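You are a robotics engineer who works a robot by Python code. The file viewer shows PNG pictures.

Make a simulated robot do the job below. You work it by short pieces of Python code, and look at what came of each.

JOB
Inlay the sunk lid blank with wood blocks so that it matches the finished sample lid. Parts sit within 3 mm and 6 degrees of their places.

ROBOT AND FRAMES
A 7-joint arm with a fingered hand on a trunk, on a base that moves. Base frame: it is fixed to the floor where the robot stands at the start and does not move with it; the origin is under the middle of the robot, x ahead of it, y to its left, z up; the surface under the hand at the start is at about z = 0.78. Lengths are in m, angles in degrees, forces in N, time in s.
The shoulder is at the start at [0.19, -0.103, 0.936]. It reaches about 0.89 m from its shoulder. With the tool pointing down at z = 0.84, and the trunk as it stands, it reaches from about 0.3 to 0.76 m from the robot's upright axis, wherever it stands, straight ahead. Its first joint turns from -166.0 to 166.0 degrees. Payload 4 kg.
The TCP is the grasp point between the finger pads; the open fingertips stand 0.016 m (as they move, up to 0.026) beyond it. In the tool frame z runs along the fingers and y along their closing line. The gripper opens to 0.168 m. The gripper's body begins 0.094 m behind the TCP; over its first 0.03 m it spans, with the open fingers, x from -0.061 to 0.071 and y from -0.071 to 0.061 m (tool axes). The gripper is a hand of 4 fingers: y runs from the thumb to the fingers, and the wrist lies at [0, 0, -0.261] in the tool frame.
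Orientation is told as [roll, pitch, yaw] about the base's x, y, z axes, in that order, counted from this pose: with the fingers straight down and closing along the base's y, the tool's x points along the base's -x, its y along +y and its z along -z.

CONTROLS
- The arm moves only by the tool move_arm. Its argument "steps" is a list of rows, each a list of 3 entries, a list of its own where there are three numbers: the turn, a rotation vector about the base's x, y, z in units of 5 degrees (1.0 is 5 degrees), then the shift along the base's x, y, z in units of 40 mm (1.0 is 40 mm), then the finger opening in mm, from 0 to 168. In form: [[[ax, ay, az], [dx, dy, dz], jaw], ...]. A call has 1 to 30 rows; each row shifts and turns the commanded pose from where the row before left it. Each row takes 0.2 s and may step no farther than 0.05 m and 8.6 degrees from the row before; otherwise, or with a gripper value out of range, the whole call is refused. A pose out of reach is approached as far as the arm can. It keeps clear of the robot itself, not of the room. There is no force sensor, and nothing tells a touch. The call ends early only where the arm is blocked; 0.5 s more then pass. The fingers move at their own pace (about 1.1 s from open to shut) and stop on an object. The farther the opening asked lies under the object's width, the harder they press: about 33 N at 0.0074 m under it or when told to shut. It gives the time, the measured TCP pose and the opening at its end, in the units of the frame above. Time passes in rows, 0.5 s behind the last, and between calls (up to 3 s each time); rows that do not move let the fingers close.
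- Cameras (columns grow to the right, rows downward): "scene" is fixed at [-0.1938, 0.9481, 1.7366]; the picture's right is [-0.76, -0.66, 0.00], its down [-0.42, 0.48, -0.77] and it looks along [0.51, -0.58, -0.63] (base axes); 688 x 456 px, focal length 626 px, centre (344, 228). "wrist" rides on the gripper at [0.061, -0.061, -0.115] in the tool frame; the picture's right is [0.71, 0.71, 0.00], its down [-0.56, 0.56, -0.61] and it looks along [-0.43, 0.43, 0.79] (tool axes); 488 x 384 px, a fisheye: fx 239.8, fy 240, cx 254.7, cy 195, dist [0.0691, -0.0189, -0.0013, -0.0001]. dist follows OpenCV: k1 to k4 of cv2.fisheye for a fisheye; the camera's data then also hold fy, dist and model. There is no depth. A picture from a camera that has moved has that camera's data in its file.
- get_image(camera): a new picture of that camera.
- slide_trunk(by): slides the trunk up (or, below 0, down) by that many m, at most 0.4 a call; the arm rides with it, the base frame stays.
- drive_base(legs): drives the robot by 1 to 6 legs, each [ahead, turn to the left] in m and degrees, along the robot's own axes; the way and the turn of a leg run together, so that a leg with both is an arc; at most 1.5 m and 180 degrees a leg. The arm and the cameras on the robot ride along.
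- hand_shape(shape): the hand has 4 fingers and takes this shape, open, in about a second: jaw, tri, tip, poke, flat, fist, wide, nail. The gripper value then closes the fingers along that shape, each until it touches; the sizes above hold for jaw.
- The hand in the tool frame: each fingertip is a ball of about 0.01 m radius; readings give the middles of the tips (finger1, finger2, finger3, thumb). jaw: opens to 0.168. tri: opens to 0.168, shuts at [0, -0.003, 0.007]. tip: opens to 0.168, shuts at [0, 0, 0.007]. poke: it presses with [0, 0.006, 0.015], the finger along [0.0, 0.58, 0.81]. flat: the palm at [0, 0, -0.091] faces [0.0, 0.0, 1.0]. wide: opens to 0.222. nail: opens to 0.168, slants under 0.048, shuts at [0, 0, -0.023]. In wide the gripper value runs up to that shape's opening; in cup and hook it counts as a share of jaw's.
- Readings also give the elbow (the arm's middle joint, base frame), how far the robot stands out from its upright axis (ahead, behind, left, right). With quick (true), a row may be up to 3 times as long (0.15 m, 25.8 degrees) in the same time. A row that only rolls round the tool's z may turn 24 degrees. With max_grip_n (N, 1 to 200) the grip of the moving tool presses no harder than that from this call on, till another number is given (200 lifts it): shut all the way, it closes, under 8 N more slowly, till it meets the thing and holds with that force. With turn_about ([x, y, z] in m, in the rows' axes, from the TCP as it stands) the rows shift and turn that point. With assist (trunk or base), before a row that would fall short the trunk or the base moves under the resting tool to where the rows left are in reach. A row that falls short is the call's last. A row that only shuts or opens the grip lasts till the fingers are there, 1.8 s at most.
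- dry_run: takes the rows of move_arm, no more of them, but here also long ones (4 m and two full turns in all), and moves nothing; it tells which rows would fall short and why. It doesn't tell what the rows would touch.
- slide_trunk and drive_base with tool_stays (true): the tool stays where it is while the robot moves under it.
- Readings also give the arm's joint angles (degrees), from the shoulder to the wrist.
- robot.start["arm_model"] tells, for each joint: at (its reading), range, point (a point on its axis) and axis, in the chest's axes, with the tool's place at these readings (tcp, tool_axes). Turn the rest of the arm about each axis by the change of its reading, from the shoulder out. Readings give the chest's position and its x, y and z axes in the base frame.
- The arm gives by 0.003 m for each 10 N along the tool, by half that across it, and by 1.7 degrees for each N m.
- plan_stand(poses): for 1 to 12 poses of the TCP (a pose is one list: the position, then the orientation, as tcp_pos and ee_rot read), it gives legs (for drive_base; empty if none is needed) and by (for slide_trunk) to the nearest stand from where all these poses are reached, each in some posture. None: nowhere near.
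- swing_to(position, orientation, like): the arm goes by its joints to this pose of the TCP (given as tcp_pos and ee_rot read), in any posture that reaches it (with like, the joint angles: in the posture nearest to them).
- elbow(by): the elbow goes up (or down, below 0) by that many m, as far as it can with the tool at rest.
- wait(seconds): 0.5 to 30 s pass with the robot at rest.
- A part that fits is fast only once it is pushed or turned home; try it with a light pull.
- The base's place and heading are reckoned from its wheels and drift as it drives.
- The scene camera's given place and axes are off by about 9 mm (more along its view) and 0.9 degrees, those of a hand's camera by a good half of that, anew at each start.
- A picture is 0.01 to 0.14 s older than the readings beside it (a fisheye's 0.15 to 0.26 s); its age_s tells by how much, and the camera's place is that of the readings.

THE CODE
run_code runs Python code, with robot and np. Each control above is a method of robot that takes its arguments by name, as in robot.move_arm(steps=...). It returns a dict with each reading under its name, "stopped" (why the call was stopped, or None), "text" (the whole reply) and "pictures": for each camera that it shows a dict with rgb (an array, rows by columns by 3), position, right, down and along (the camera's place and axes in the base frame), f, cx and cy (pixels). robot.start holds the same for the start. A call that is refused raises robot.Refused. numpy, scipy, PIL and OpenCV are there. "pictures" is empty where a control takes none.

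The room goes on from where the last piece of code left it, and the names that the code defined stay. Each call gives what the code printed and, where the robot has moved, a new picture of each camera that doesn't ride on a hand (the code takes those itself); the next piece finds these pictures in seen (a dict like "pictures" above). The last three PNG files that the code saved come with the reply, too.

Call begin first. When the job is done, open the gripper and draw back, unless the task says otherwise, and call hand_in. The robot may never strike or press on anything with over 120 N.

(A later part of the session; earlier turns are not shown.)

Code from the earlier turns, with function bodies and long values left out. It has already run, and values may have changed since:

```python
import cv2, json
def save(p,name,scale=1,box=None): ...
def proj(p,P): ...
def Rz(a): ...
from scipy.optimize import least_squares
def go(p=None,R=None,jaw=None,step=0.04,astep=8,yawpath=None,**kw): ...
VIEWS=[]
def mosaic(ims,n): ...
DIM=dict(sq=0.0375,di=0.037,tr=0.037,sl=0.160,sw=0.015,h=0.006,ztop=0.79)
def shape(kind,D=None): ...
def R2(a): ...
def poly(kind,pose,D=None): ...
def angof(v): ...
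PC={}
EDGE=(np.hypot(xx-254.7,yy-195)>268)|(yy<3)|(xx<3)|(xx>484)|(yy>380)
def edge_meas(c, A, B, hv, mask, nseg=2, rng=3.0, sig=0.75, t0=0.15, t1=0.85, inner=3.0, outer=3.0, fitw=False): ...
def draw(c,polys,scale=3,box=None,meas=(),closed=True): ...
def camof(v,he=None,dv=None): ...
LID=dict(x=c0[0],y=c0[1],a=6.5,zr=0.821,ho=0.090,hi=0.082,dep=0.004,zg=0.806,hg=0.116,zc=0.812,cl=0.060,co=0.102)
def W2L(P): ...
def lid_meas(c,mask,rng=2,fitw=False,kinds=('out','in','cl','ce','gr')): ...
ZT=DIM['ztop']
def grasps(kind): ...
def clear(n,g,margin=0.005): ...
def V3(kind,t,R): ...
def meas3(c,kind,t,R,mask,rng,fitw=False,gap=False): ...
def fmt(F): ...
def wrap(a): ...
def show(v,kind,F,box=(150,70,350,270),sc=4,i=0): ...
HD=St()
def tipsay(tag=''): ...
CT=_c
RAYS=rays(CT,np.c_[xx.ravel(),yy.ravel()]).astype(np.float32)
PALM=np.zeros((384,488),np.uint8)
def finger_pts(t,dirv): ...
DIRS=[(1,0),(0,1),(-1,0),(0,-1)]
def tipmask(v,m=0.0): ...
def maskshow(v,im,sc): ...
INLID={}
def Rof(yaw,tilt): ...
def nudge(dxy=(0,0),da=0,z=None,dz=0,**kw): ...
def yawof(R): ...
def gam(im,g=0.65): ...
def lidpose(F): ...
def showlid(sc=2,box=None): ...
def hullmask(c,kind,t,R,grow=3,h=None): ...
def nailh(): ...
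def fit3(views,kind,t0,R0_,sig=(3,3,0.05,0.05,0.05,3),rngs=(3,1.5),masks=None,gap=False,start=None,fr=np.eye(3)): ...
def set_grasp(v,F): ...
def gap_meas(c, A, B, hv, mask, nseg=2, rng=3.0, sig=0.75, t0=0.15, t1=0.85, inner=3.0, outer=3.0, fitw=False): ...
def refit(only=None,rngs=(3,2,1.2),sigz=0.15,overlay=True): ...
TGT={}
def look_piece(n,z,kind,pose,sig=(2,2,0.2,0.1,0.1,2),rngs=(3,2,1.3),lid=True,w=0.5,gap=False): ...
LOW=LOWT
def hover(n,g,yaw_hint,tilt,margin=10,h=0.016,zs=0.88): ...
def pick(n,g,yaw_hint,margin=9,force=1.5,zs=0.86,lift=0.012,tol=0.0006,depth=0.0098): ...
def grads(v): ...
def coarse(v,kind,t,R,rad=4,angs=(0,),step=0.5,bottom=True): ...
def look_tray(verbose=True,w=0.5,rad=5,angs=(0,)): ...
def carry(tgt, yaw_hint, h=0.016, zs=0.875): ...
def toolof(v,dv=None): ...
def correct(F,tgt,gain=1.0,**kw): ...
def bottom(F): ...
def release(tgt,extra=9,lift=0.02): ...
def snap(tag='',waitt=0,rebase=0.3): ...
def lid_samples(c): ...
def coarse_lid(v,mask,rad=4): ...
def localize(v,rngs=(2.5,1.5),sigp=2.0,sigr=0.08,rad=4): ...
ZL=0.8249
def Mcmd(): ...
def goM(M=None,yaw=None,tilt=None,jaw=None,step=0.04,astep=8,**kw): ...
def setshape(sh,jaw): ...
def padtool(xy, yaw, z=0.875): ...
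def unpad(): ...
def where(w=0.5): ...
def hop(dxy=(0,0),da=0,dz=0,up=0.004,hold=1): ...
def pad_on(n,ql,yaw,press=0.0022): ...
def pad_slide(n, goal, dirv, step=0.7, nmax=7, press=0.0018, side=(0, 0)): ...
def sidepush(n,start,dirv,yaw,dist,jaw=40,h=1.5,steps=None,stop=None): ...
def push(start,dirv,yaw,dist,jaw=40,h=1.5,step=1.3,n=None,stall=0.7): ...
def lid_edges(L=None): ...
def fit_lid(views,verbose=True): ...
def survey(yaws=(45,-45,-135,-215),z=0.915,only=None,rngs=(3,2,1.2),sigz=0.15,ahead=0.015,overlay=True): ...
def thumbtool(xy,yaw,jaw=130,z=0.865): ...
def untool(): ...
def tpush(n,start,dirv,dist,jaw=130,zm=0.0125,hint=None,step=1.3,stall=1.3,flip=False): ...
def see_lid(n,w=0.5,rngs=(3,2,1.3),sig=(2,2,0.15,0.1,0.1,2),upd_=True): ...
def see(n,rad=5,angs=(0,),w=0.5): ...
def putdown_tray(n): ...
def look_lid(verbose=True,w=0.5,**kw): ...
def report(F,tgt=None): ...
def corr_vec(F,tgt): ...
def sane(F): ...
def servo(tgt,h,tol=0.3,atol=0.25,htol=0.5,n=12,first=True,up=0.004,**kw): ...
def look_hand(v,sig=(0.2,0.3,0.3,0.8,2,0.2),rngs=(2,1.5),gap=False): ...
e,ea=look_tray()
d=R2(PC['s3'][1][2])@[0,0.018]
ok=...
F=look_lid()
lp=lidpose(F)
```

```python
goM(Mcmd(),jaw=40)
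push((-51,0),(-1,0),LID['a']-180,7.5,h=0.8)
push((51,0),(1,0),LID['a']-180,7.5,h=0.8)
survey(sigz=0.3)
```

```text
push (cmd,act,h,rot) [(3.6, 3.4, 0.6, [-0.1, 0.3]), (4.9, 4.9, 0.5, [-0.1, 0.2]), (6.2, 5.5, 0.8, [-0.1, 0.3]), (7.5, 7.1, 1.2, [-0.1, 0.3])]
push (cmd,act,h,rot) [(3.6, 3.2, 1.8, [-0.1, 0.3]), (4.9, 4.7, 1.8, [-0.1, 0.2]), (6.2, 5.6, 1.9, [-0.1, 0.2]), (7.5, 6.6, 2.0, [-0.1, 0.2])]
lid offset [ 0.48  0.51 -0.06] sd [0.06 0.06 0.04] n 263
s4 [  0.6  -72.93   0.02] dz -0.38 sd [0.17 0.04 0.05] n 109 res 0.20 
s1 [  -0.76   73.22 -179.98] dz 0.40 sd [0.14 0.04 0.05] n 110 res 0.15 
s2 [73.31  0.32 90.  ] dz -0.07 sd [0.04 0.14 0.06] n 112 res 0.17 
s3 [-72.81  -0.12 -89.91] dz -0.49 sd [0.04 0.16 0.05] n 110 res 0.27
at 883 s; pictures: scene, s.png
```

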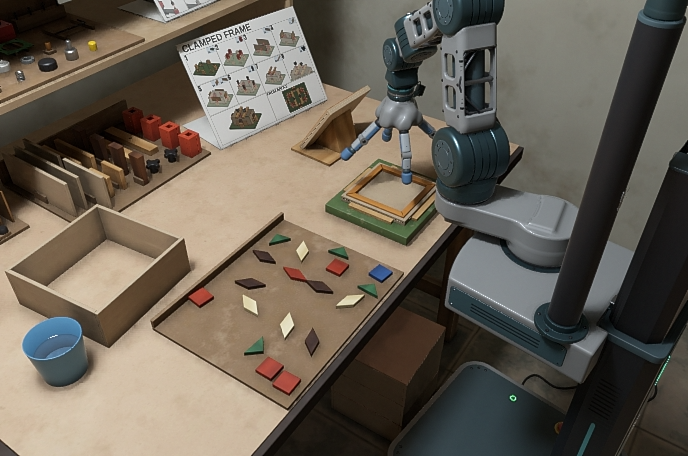

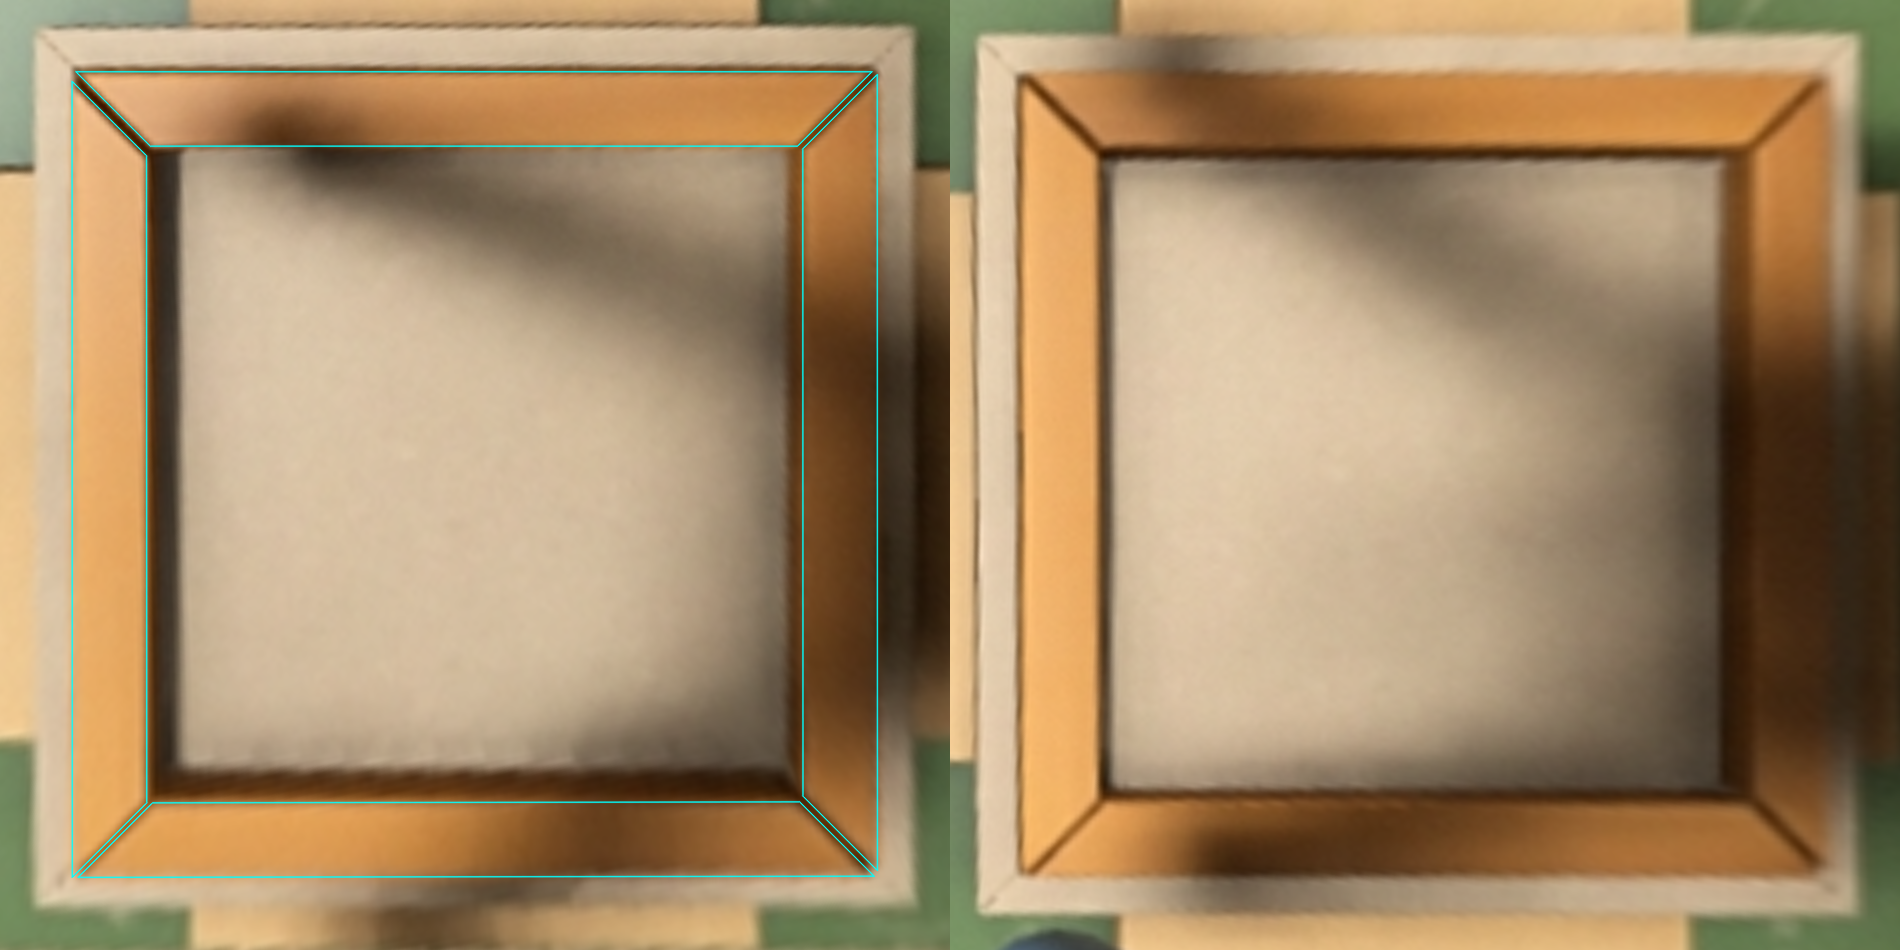

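```python
C0=np.array([0.2,0.15])
NOMS={}
for k in range(4):
    Q=R2(90*k); NOMS['S%d'%k]=('st',np.r_[Q@[0,-72.87],90*k]); NOMS['Q%d'%k]=('sq',np.r_[Q@[45.87,45.87],0]); NOMS['T%d'%k]=('tr',np.r_[Q@[0,-(64.87-26.87/3)],90*k])
for k in range(8): a=22.5+45*k; NOMS['D%d'%k]=('di',np.r_[R2(a)@[35.11,0],a])
TGT.update(s4='S0',s2='S1',s1='S2',s3='S3')
def lp_of(n): po=INLID[n][1]; return np.r_[W2L(po[:2])[0]*1000,wrap(po[2]-LID['a'])]
def offnom(n):
    k,t=NOMS[TGT[n]]; e=lp_of(n)-t; per={'st':360,'tr':360,'sq':90,'di':180}[k]; e[2]=(e[2]+per/2)%per-per/2
    return np.r_[e,np.hypot(*e[:2])]
def localize(v,rngs=(2.5,1.5),sigp=2.0,sigr=0.08,rad=4,usepieces=True):
    mask0=tipmask(v).copy(); v['dv']=np.zeros(6); p0,R=toolof(v)
    if HD.held: mask0|=hullmask(camof(v),HD.kind,p0+R@HD.t,R@HD.R,2)
    def pm():
        mk=mask0.copy()
        for m,(k,po) in INLID.items():
            if k=='st': mk|=hullmask(camof(v),k,np.r_[po[:2],ZL],Rz(po[2]),0)
        return mk
    s0=coarse_lid(v,pm(),rad); v['dv']=np.r_[s0/1000,0,0,0]; mask=pm()
    for it,rg in enumerate(rngs):
        c=camof(v); ob=lid_meas(c,mask,rg,kinds=('out','cl','ce','gr')); v['lob']=list(ob)
        if usepieces and v['tag']!='survey' and it>0:
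            for m,(k,po) in INLID.items():
                if m==getattr(HD,'moving',None): continue
                t,Rp=np.r_[po[:2],ZL],Rz(po[2])
                for o in meas3(c,k,t,Rp,mask0,1.5,gap=True): o['P']=Rp@o['q']+t; o['sd']=np.hypot(o['sd'],0.35); ob.append(o)
        if len(ob)<3: v['sd']=np.full(6,9.); v['lres']=9; v['allob']=ob; return p0
        P=np.array([o['P'] for o in ob]);U=np.array([o['u'] for o in ob]);M=np.array([o['m'] for o in ob]);sd=np.hypot([o['sd'] for o in ob],0.2)
        def f(x):
            r=np.sum((proj(camof(v,None,x/1000),P)-U)*M,1)/sd; r=np.sign(r)*np.sqrt(np.log1p((r/2)**2))*2
            return np.r_[r,x[:3]/sigp,x[3:]/(1000*np.radians(sigr))]
        s=least_squares(f,v['dv']*1000,method='lm'); v['dprev']=v['dv']; v['dv']=s.x/1000
    v['allob']=ob; v['sd']=np.sqrt(np.diag(np.linalg.inv(s.jac.T@s.jac))); v['lres']=float(np.median(abs(np.sum((proj(camof(v),P)-U)*M,1))))
    return toolof(v)[0]
def showlid(sc=2,box=None): return gam(draw(camof(HD.v),[V3(HD.kind,HD.F['t'],HD.F['R'])],sc,box,HD.F['obs'][0]+HD.v['allob']),0.7)
def best_tgt(xy,ang,per,yaw_hint):
    ay=wrap(angof((Rof(0,0)@HD.R0)[:2,0])); c=[(abs(wrap(a+LID['a']-ay-yaw_hint)),a) for a in ang+per*np.arange(360//per)]
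    return np.r_[xy,wrap(min(c)[1])]
def gaps(kind,tp,skip=()):
    # smallest clearance (mm) from a piece at lid pose tp to each placed piece
    A=poly(kind,np.r_[tp[:2]/1000,tp[2]]); out={}
    for m in INLID:
        if m in skip: continue
        l=lp_of(m); B=poly(INLID[m][0],np.r_[l[:2]/1000,l[2]]); best=-9
        for P,Q in ((A,B),(B,A)):
            for i in range(len(P)):
                e=P[(i+1)%len(P)]-P[i]; nn=np.array([e[1],-e[0]])/np.linalg.norm(e); best=max(best,((Q-P[i])@nn).min())
        if best<0.004: out[m]=round(float(best*1000),2)
    return out
goM(Mcmd(),jaw=46)
ok=pick('q1',grasps('sq')[1],-83,margin=9,zs=0.88)
if ok:
    tgt=best_tgt(np.array([46.1,46.1])+C0,0,90,7); print(tgt,gaps('sq',tgt))
    carry(tgt,7); ok=servo(tgt,10.7,tol=0.3,atol=0.3,htol=0.5); save(showlid(),'b.png')
```

```text
tray dx [ 0.75 -0.1   0.16  0.   -0.   -0.84] sd [0.22 0.12 0.35 0.05 0.05 0.39] n 17 res 0.09 | err [ 1.07 -0.84] -0.95 depth -6.35 cmd -6.71
tray dx [-1.    0.01 -0.3   0.01 -0.    0.39] sd [0.21 0.13 0.34 0.05 0.05 0.38] n 16 res 0.17 | err [-1.13 -0.38] 0.44 depth 6.63 cmd 6.76
tray dx [-1.62  0.15 -0.16  0.01 -0.    0.15] sd [0.23 0.13 0.35 0.05 0.05 0.4 ] n 16 res 0.14 | err [-0.33  0.2 ] 0.2 depth 6.80 cmd 6.88
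tray dx [ 0.05 -0.09 -0.53  0.01  0.   -0.36] sd [3.98 0.46 0.36 0.05 0.05 0.49] n 10 res 0.09 | err [-0.43  0.18] -0.31 depth 8.23 cmd 9.19
closed w 33.0 f2 [ 0.2 28.1  7.1] th [  0.  -25.2   6.9] side [120.9   0.6  -9.6] z 0.807 0.8056
in hand [ 0.23 -0.44 10.87]
lifted dx [ 0.02  0.    0.03 -0.01 -0.4  -0.01] sd [0.12 0.3  0.26 0.69 0.55 0.19] n 10 res 0.13
lifted w 32.5 f2 [ 0.5 26.6  6.7] th [ -0.2 -25.6   6.6] side [120.9   0.6  -9.6] z 0.8172 0.8175
OK
[46.3  46.25  0.  ] {'s1': 0.96, 's2': 1.0}
yaw 6.920686013688652 [-24.2, 42.2, 23.5, 122.2, 0.1, 34.3, -114.7] 0.0325
  err [ 0.54 -0.53 -0.22] nail 16.3 bot 15.1 tilt [-0.9 -0.3] | loc n16 r0.24 [ 0.6 -0.6  0.4] | fit [ 0.2 -0.   0.2  0.2  0.8 -0.1] n10 r0.07 w 32.5
  err [0.07 0.32 0.19] nail 10.7 bot 9.6 tilt [-0.5  0.1] | loc n16 r0.31 [0.7 0.1 0.3] | fit [ 0.2 -0.   0.2  0.6  0.5 -0.1] n10 r0.12 w 33.1
  err [-0.01  0.7   0.2 ] nail 10.8 bot 9.7 tilt [-0.5  0. ] | loc n16 r0.28 [0.6 0.5 0.4] | fit [ 0.2 -0.   0.2  0.5  0.6 -0.1] n10 r0.10 w 33.5
  err [ 0.77 -0.01  0.19] nail 10.8 bot 9.7 tilt [-0.6  0. ] | loc n17 r0.27 [ 0.6 -0.   0.4] | fit [ 0.2 -0.   0.2  0.5  0.6 -0.1] n10 r0.09 w 33.5
  err [ 0.   -0.16 -0.35] nail 10.4 bot 9.3 tilt [-0.7  0.3] | loc n16 r0.29 [ 1.1 -0.1  0.2] | fit [ 0.3 -0.   0.2  0.7  0.6 -0.1] n10 r0.13 w 33.3
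  err [-0.05  0.01  0.18] nail 10.6 bot 9.4 tilt [-0.7  0.2] | loc n16 r0.23 [ 1.1 -0.   0.2] | fit [ 0.2 -0.   0.2  0.6  0.6 -0.1] n10 r0.14 w 33.3
at 913 s; pictures: scene, a.png, b.png
```

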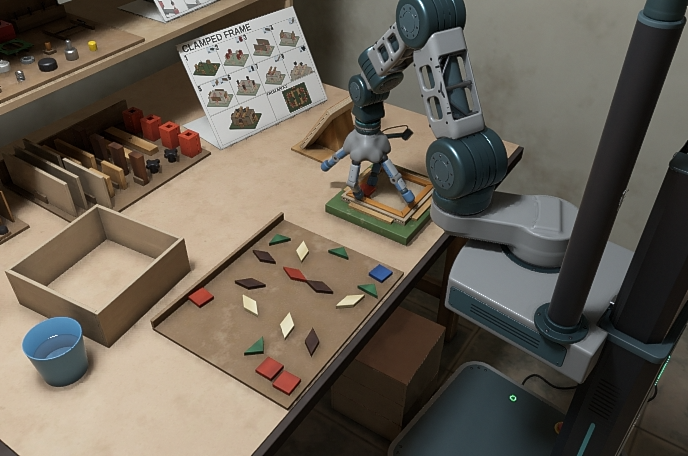

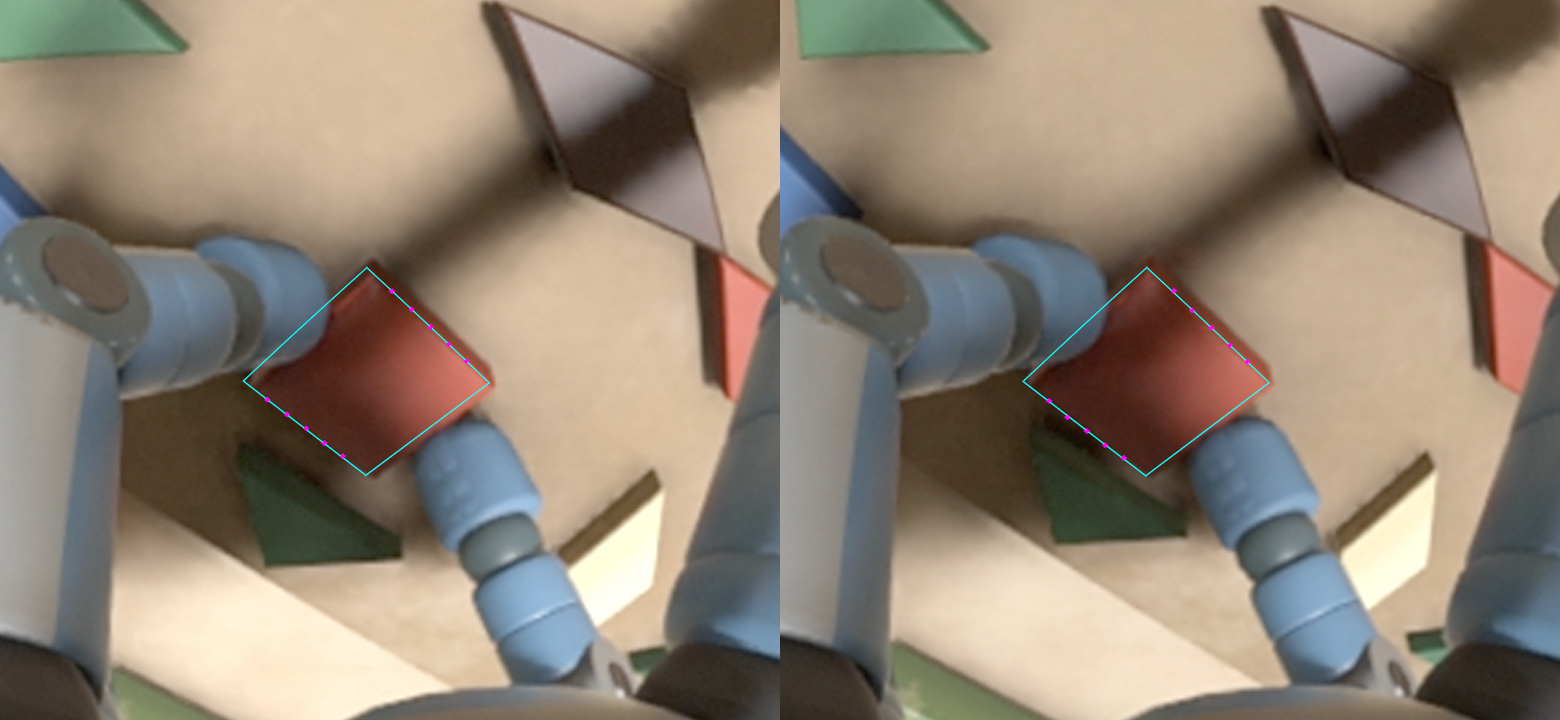

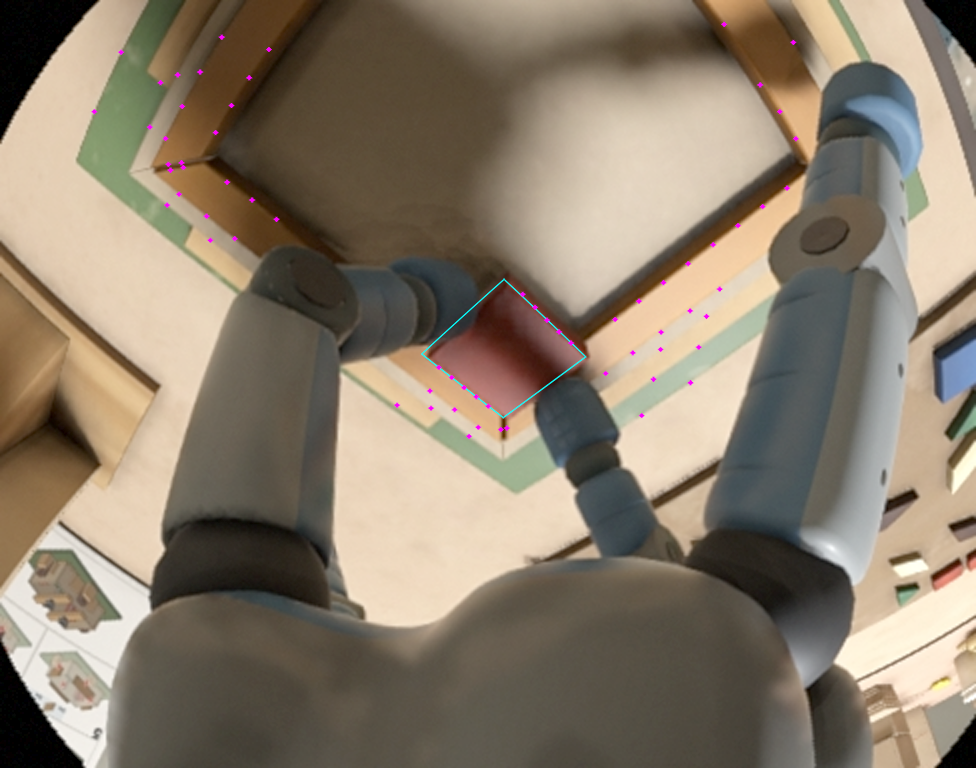

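```python
def meas3(c,kind,t,R,mask,rng,fitw=False,gap=False):
    V=V3(kind,t,R); res=[]; hv=-R[:,2]*DIM['h']; S=shape(kind)
    for i in range(len(V)):
        A,B=V[i],V[(i+1)%len(V)]; L=np.linalg.norm(B-A)
        def acute(j):
            a,b=S[j-1]-S[j],S[(j+1)%len(S)]-S[j]; return a@b/np.linalg.norm(a)/np.linalg.norm(b)>0.3
        m0,m1=[(0.0055 if acute(j) else 0.002)/L for j in (i,(i+1)%len(V))]
        ns=12 if L>0.1 else (2 if L<0.025 else int(round(L*(1-m0-m1)/0.0042)))
        for o in (gap_meas if gap else edge_meas)(c,A,B,hv,mask,nseg=ns,t0=m0,t1=1-m1,rng=rng,inner=1.5,outer=1.5,fitw=fitw):
            o['e']=i; o['q']=np.r_[S[i]*(1-o['t'])+S[(i+1)%len(S)]*o['t'],0]; res.append(o)
    return res
def tipmask(v,m=0.0):
    if 'mask2' in v: return v['mask2']
    M=PALM.ravel()>0
    for t,dv_ in zip(v['tips'],DIRS):
        B,K,T=finger_pts(np.array(t),dv_); ax=(T-K)/np.linalg.norm(T-K)
        nb=np.cross(ax,np.cross([0,0,1],[dv_[0],dv_[1],0])); 
        if nb@np.r_[dv_,0]+nb[2]*0.5<0: nb=-nb
        sph=[(B+(K-B)*s,0.0155) for s in np.linspace(0,1,8)]+[(K+(T-K)*s+nb*0.001,0.012) for s in np.linspace(0,0.7,7)]+[(T-ax*s+nb*0.002,0.0118) for s in (0.002,0.007,0.012)]
        for P,rad in sph:
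            w=(P-CT['position']).astype(np.float32); d=np.linalg.norm(w); M=M|(RAYS@w>np.sqrt(max(d*d-(rad+m)**2,0)))
    v['mask2']=M.reshape(384,488)|EDGE
    return v['mask2']
vc=[x for x in VIEWS if x['tag']=='pick_q1'][-1]; kind,pose=PC['q1']
F=fit3(vc,'sq',np.r_[pose[:2],ZT],Rz(pose[2]),sig=(4,4,0.5,0.05,0.05,3),rngs=(2.5,1.5,1.2)); print(fmt(F)); print(HD.t0*1000); set_grasp(vc,F); print(HD.t0*1000)
def showm(v,kind,F,box=(190,110,310,230),sc=7): return gam(maskshow(v,draw(camof(v),[V3(kind,F['t'],F['R'])],sc,None,F['obs'][0]),sc)[box[1]*sc:box[3]*sc,box[0]*sc:box[2]*sc])
a=showm(vc,'sq',F)
v=HD.v; F=look_hand(v); F=look_hand(v); report(F,tgt); save(np.hstack([a,showm(v,'sq',F)]),'a.png')
```

```text
dx [ 2.24  0.04 -0.74  0.01 -0.   -0.07] sd [0.21 0.11 0.3  0.05 0.05 0.28] n 21 res 0.12
[ 0.2336 -0.4399 10.8662]
[ 0.106   1.7492 11.0932]
  err [0.13 2.09 0.44] nail 10.6 bot 9.1 tilt [-0.4  0.8] | loc n16 r0.23 [ 1.1 -0.   0.2] | fit [ 0.3 -0.1  0.1  1.1  0.4 -0.1] n19 r0.15 w 33.3
at 913 s; pictures: a.png
```

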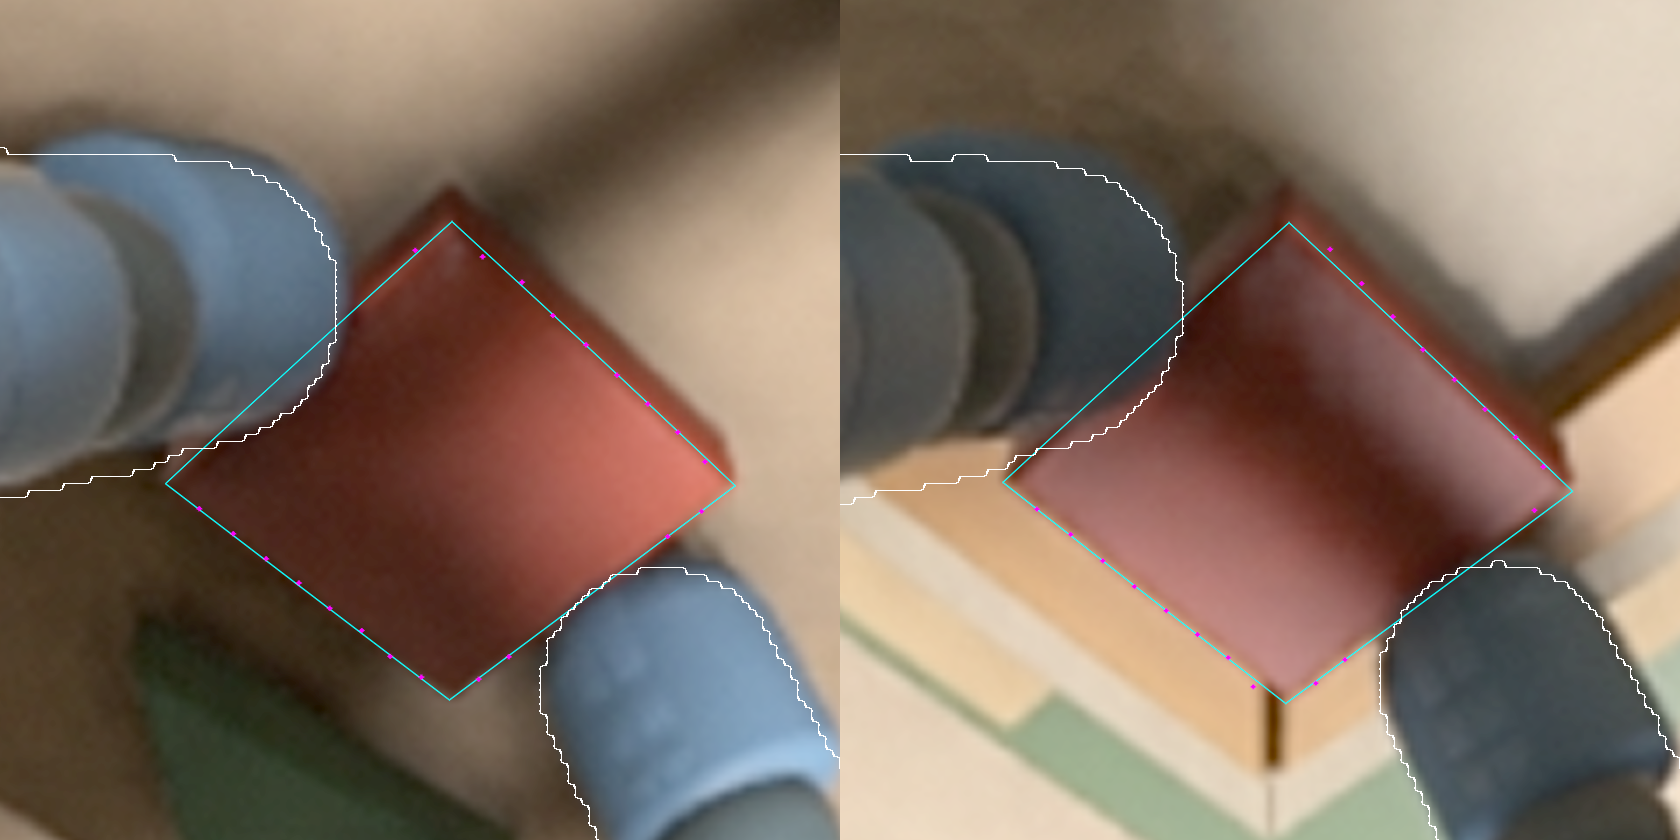

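```python
import inspect
print(where(), nailh(), tgt)
```

```text
[ 0.5784 -0.0332  0.8385] 10.578548799187516 [46.3  46.25  0.  ]
at 914 s; pictures: scene
```

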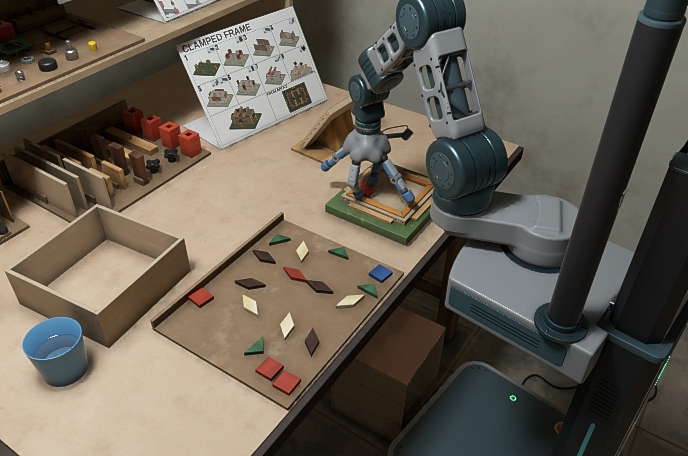

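```python
F=look_lid(); report(F,tgt); print(gaps('sq',tgt))
ok=servo(tgt,11.2,tol=0.3,atol=0.4,htol=0.6,n=7); print(ok)
save(showlid(),'a.png')
```

```text
pose [46.43 48.32  0.43] nail 10.6 bot 9.1 tilt [-0.4  0.8] | loc n18 r0.25 [ 1.1 -0.   0.2] | fit [ 0.3 -0.1  0.1  1.1  0.3 -0.1] n19 r0.14 w 33.3
  err [0.13 2.07 0.43] nail 10.6 bot 9.1 tilt [-0.4  0.8] | loc n18 r0.25 [ 1.1 -0.   0.2] | fit [ 0.3 -0.1  0.1  1.1  0.3 -0.1] n19 r0.14 w 33.3
{'s1': 0.96, 's2': 1.0}
  err [0.15 2.07 0.43] nail 10.6 bot 9.1 tilt [-0.5  0.8] | loc n18 r0.24 [ 1.1 -0.   0.2] | fit [ 0.3 -0.1  0.1  1.1  0.4 -0.1] n19 r0.13 w 33.3
  err [-0.25  0.55 -0.04] nail 10.8 bot 9.3 tilt [-0.4  0.5] | loc n16 r0.25 [ 0.6  0.4 -0. ] | fit [ 0.3 -0.1  0.1  0.9  0.4 -0.1] n19 r0.07 w 33.6
  err [ 0.53  0.06 -0.08] nail 11.1 bot 9.7 tilt [-0.5  0.2] | loc n15 r0.22 [0.9 0.1 0.1] | fit [ 0.2  0.1  0.2  0.6  0.6 -0.2] n20 r0.10 w 33.6
  err [-0.11 -0.16 -0.03] nail 10.8 bot 9.3 tilt [-0.3  0.5] | loc n16 r0.22 [ 0.6 -0.2 -0.2] | fit [ 0.3 -0.1  0.1  0.9  0.4 -0.1] n19 r0.09 w 33.6
True
at 920 s; pictures: scene, a.png
```

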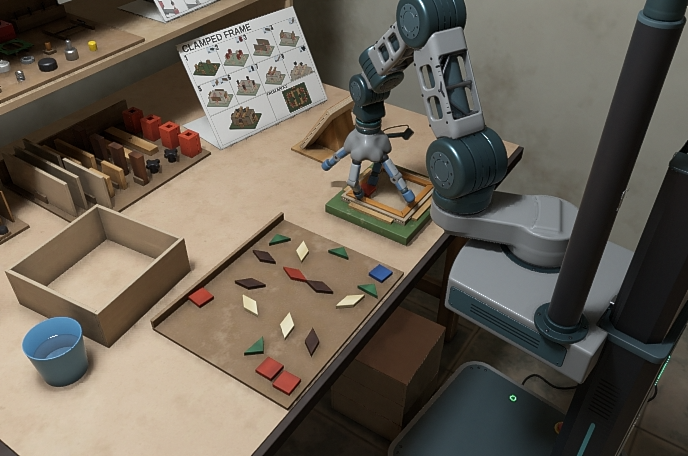

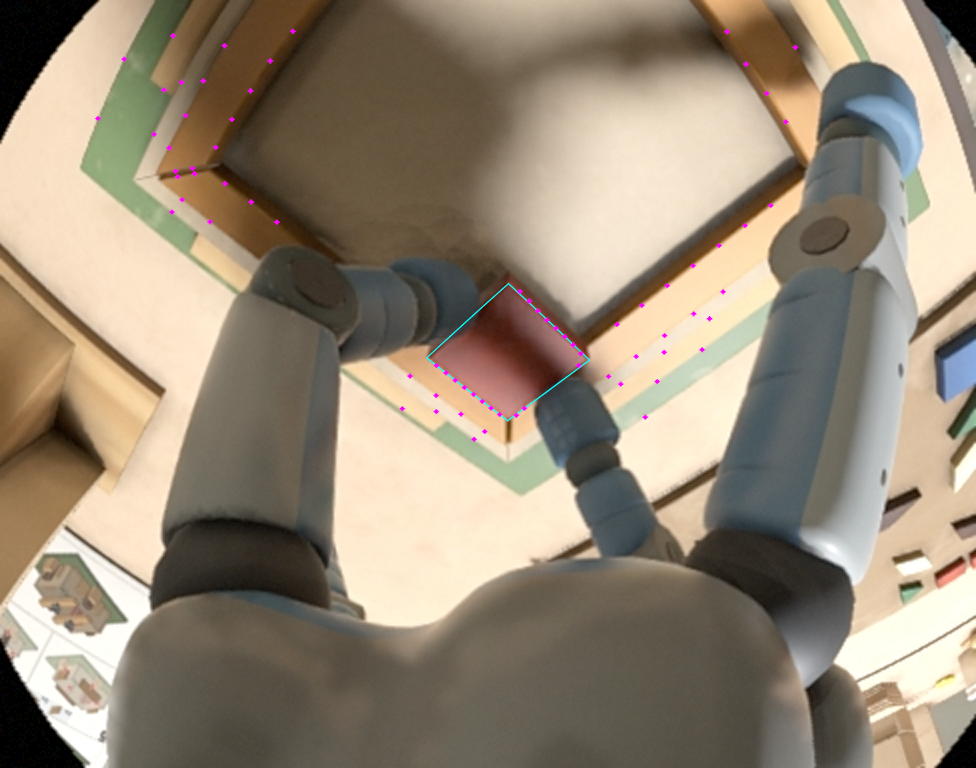

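```python
F=release(tgt); TGT['q1']='Q0'; survey(sigz=0.3)
```

```text
placed dx [-0.04 -0.8  -0.9  -0.26  0.2  -0.31] sd [0.13 0.13 0.27 0.19 0.19 0.37] n 30 res 0.39 [46.16 45.46 -0.31]
lid offset [ 0.45  0.5  -0.06] sd [0.06 0.06 0.04] n 274
s4 [  0.39 -72.93   0.05] dz -0.33 sd [0.16 0.04 0.05] n 107 res 0.22 off [ 0.39 -0.06  0.05  0.4 ]
s1 [  -0.61   73.26 -179.97] dz 0.23 sd [0.14 0.04 0.05] n 112 res 0.16 off [-0.61  0.39  0.03  0.72]
s2 [73.37  0.4  89.94] dz -0.11 sd [0.04 0.14 0.05] n 112 res 0.18 off [ 0.5   0.4  -0.06  0.64]
s3 [-72.92  -0.14 -89.98] dz -0.51 sd [0.04 0.16 0.05] n 108 res 0.25 off [-0.05 -0.14  0.02  0.15]
q1 [46.12 44.9   0.32] dz -0.55 sd [0.06 0.05 0.22] n 128 res 0.42 off [ 0.25 -0.97  0.32  1.  ]
at 937 s; pictures: scene, a.png, s.png
```

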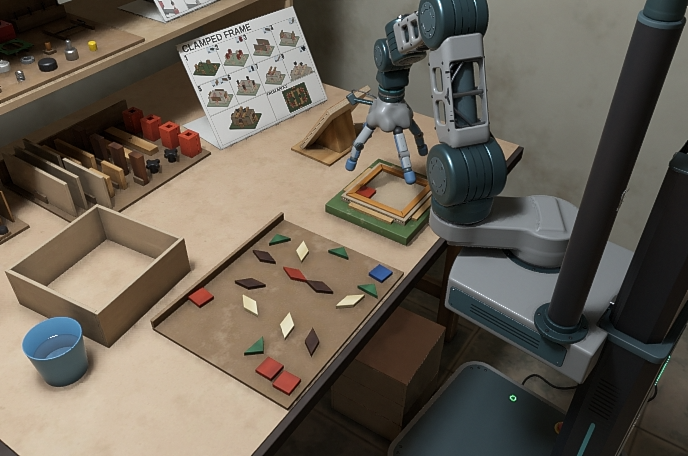

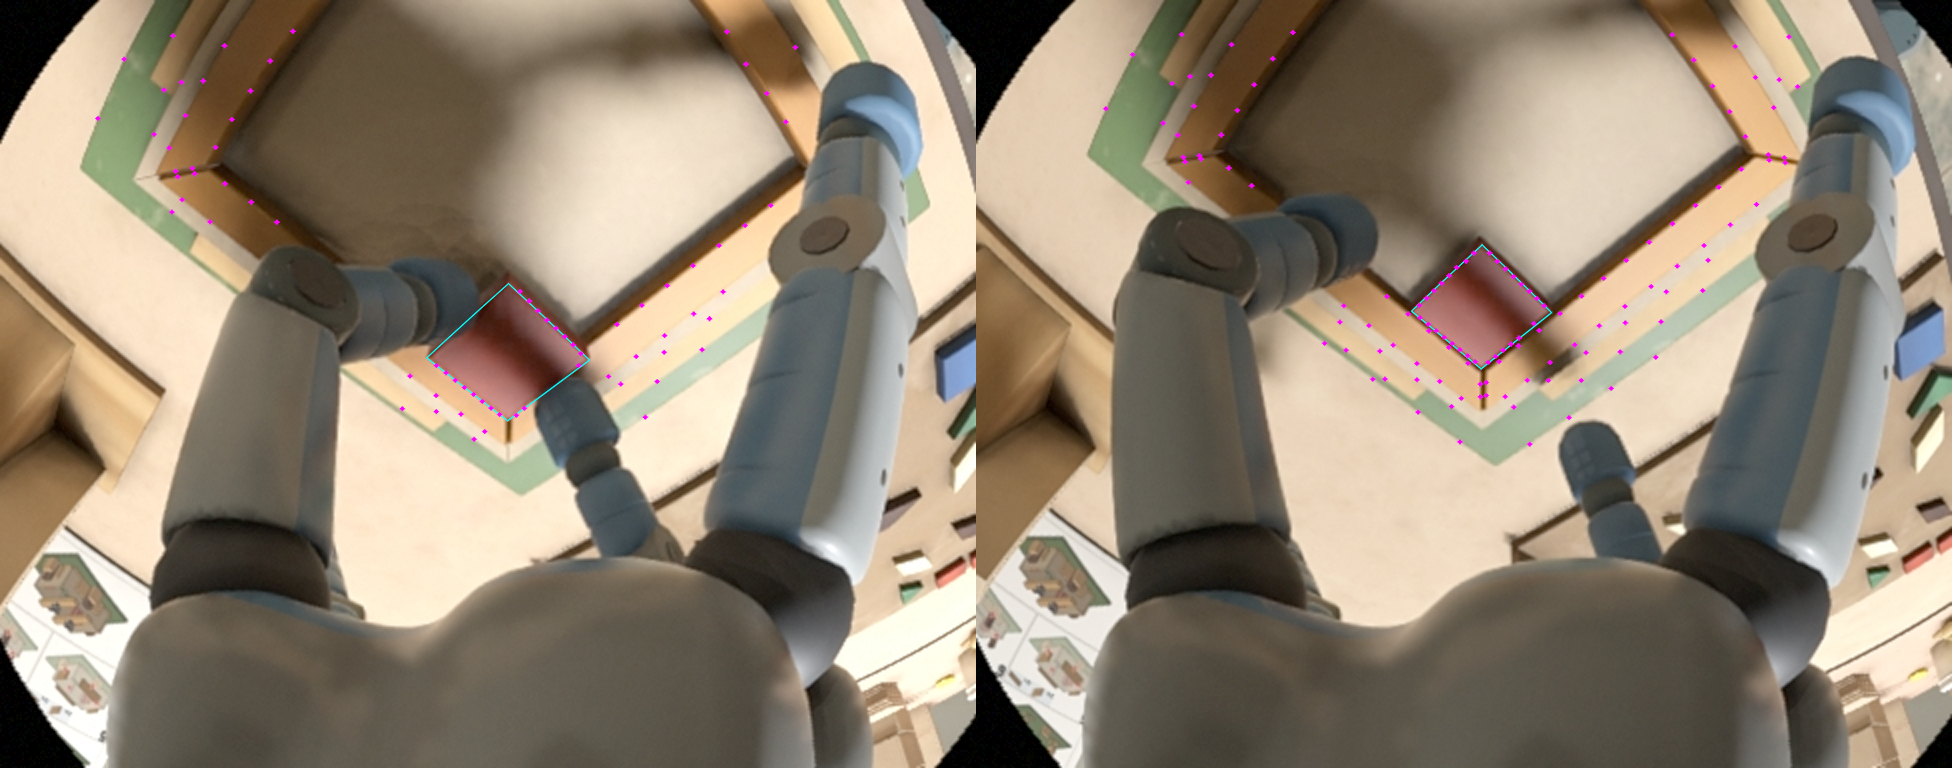

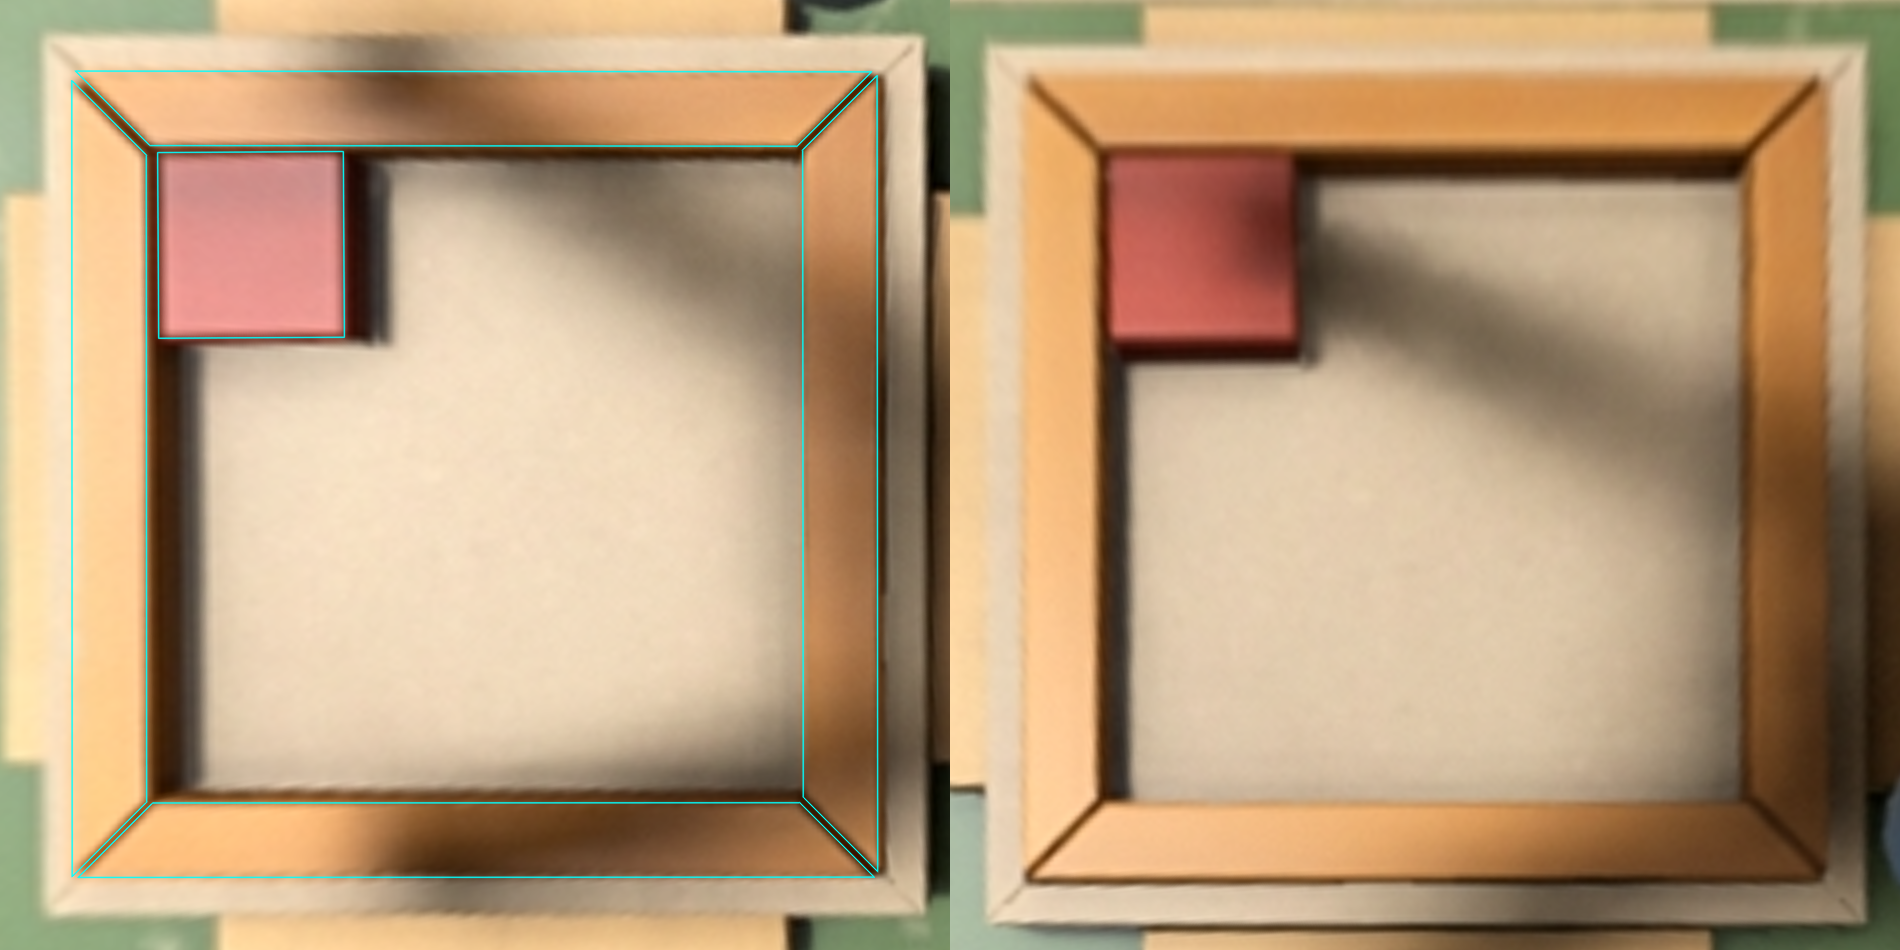

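```python
print([v['tag'] for v in VIEWS[-10:]])
vh=[v for v in VIEWS if v['tag']=='place_q1'][-1]; vr=[v for v in VIEWS if v['tag']=='rel'][-1]
Fh=look_hand(vh); print(np.round(lidpose(Fh),2),Fh['t'],fmt(Fh))
Fr=fit3(vr,'sq',np.r_[INLID['q1'][1][:2],ZL],Rz(INLID['q1'][1][2]),sig=(2,2,0.1,0.1,0.1,2),rngs=(3,2,1.3),gap=True); print(np.round(lidpose(Fr),2),fmt(Fr))
b=(200,115,305,220)
raw=lambda v,b,sc:gam(cv2.resize(v['rgb'][b[1]:b[3],b[0]:b[2]],None,fx=sc,fy=sc,interpolation=cv2.INTER_CUBIC))
save(mosaic([showm(vh,'sq',Fh,b,8),showm(vr,'sq',Fr,b,8),raw(vh,b,8),raw(vr,b,8)],2),'a.png')
```

```text
['place_q1', 'place_q1', 'place_q1', 'place_q1', 'place_q1', 'rel', 'survey', 'survey', 'survey', 'survey']
[46.22 46.09 -0.03] [ 0.5784 -0.0338  0.8342] dx [ 0.26 -0.08  0.1   0.89  0.35 -0.1 ] sd [0.11 0.19 0.24 0.5  0.41 0.18] n 19 res 0.09
[45.93 45.28 -0.6 ] dx [-0.24  0.35 -0.1  -0.06  0.06 -0.91] sd [0.1  0.09 0.1  0.1  0.1  0.37] n 30 res 0.52
at 937 s; pictures: a.png
```

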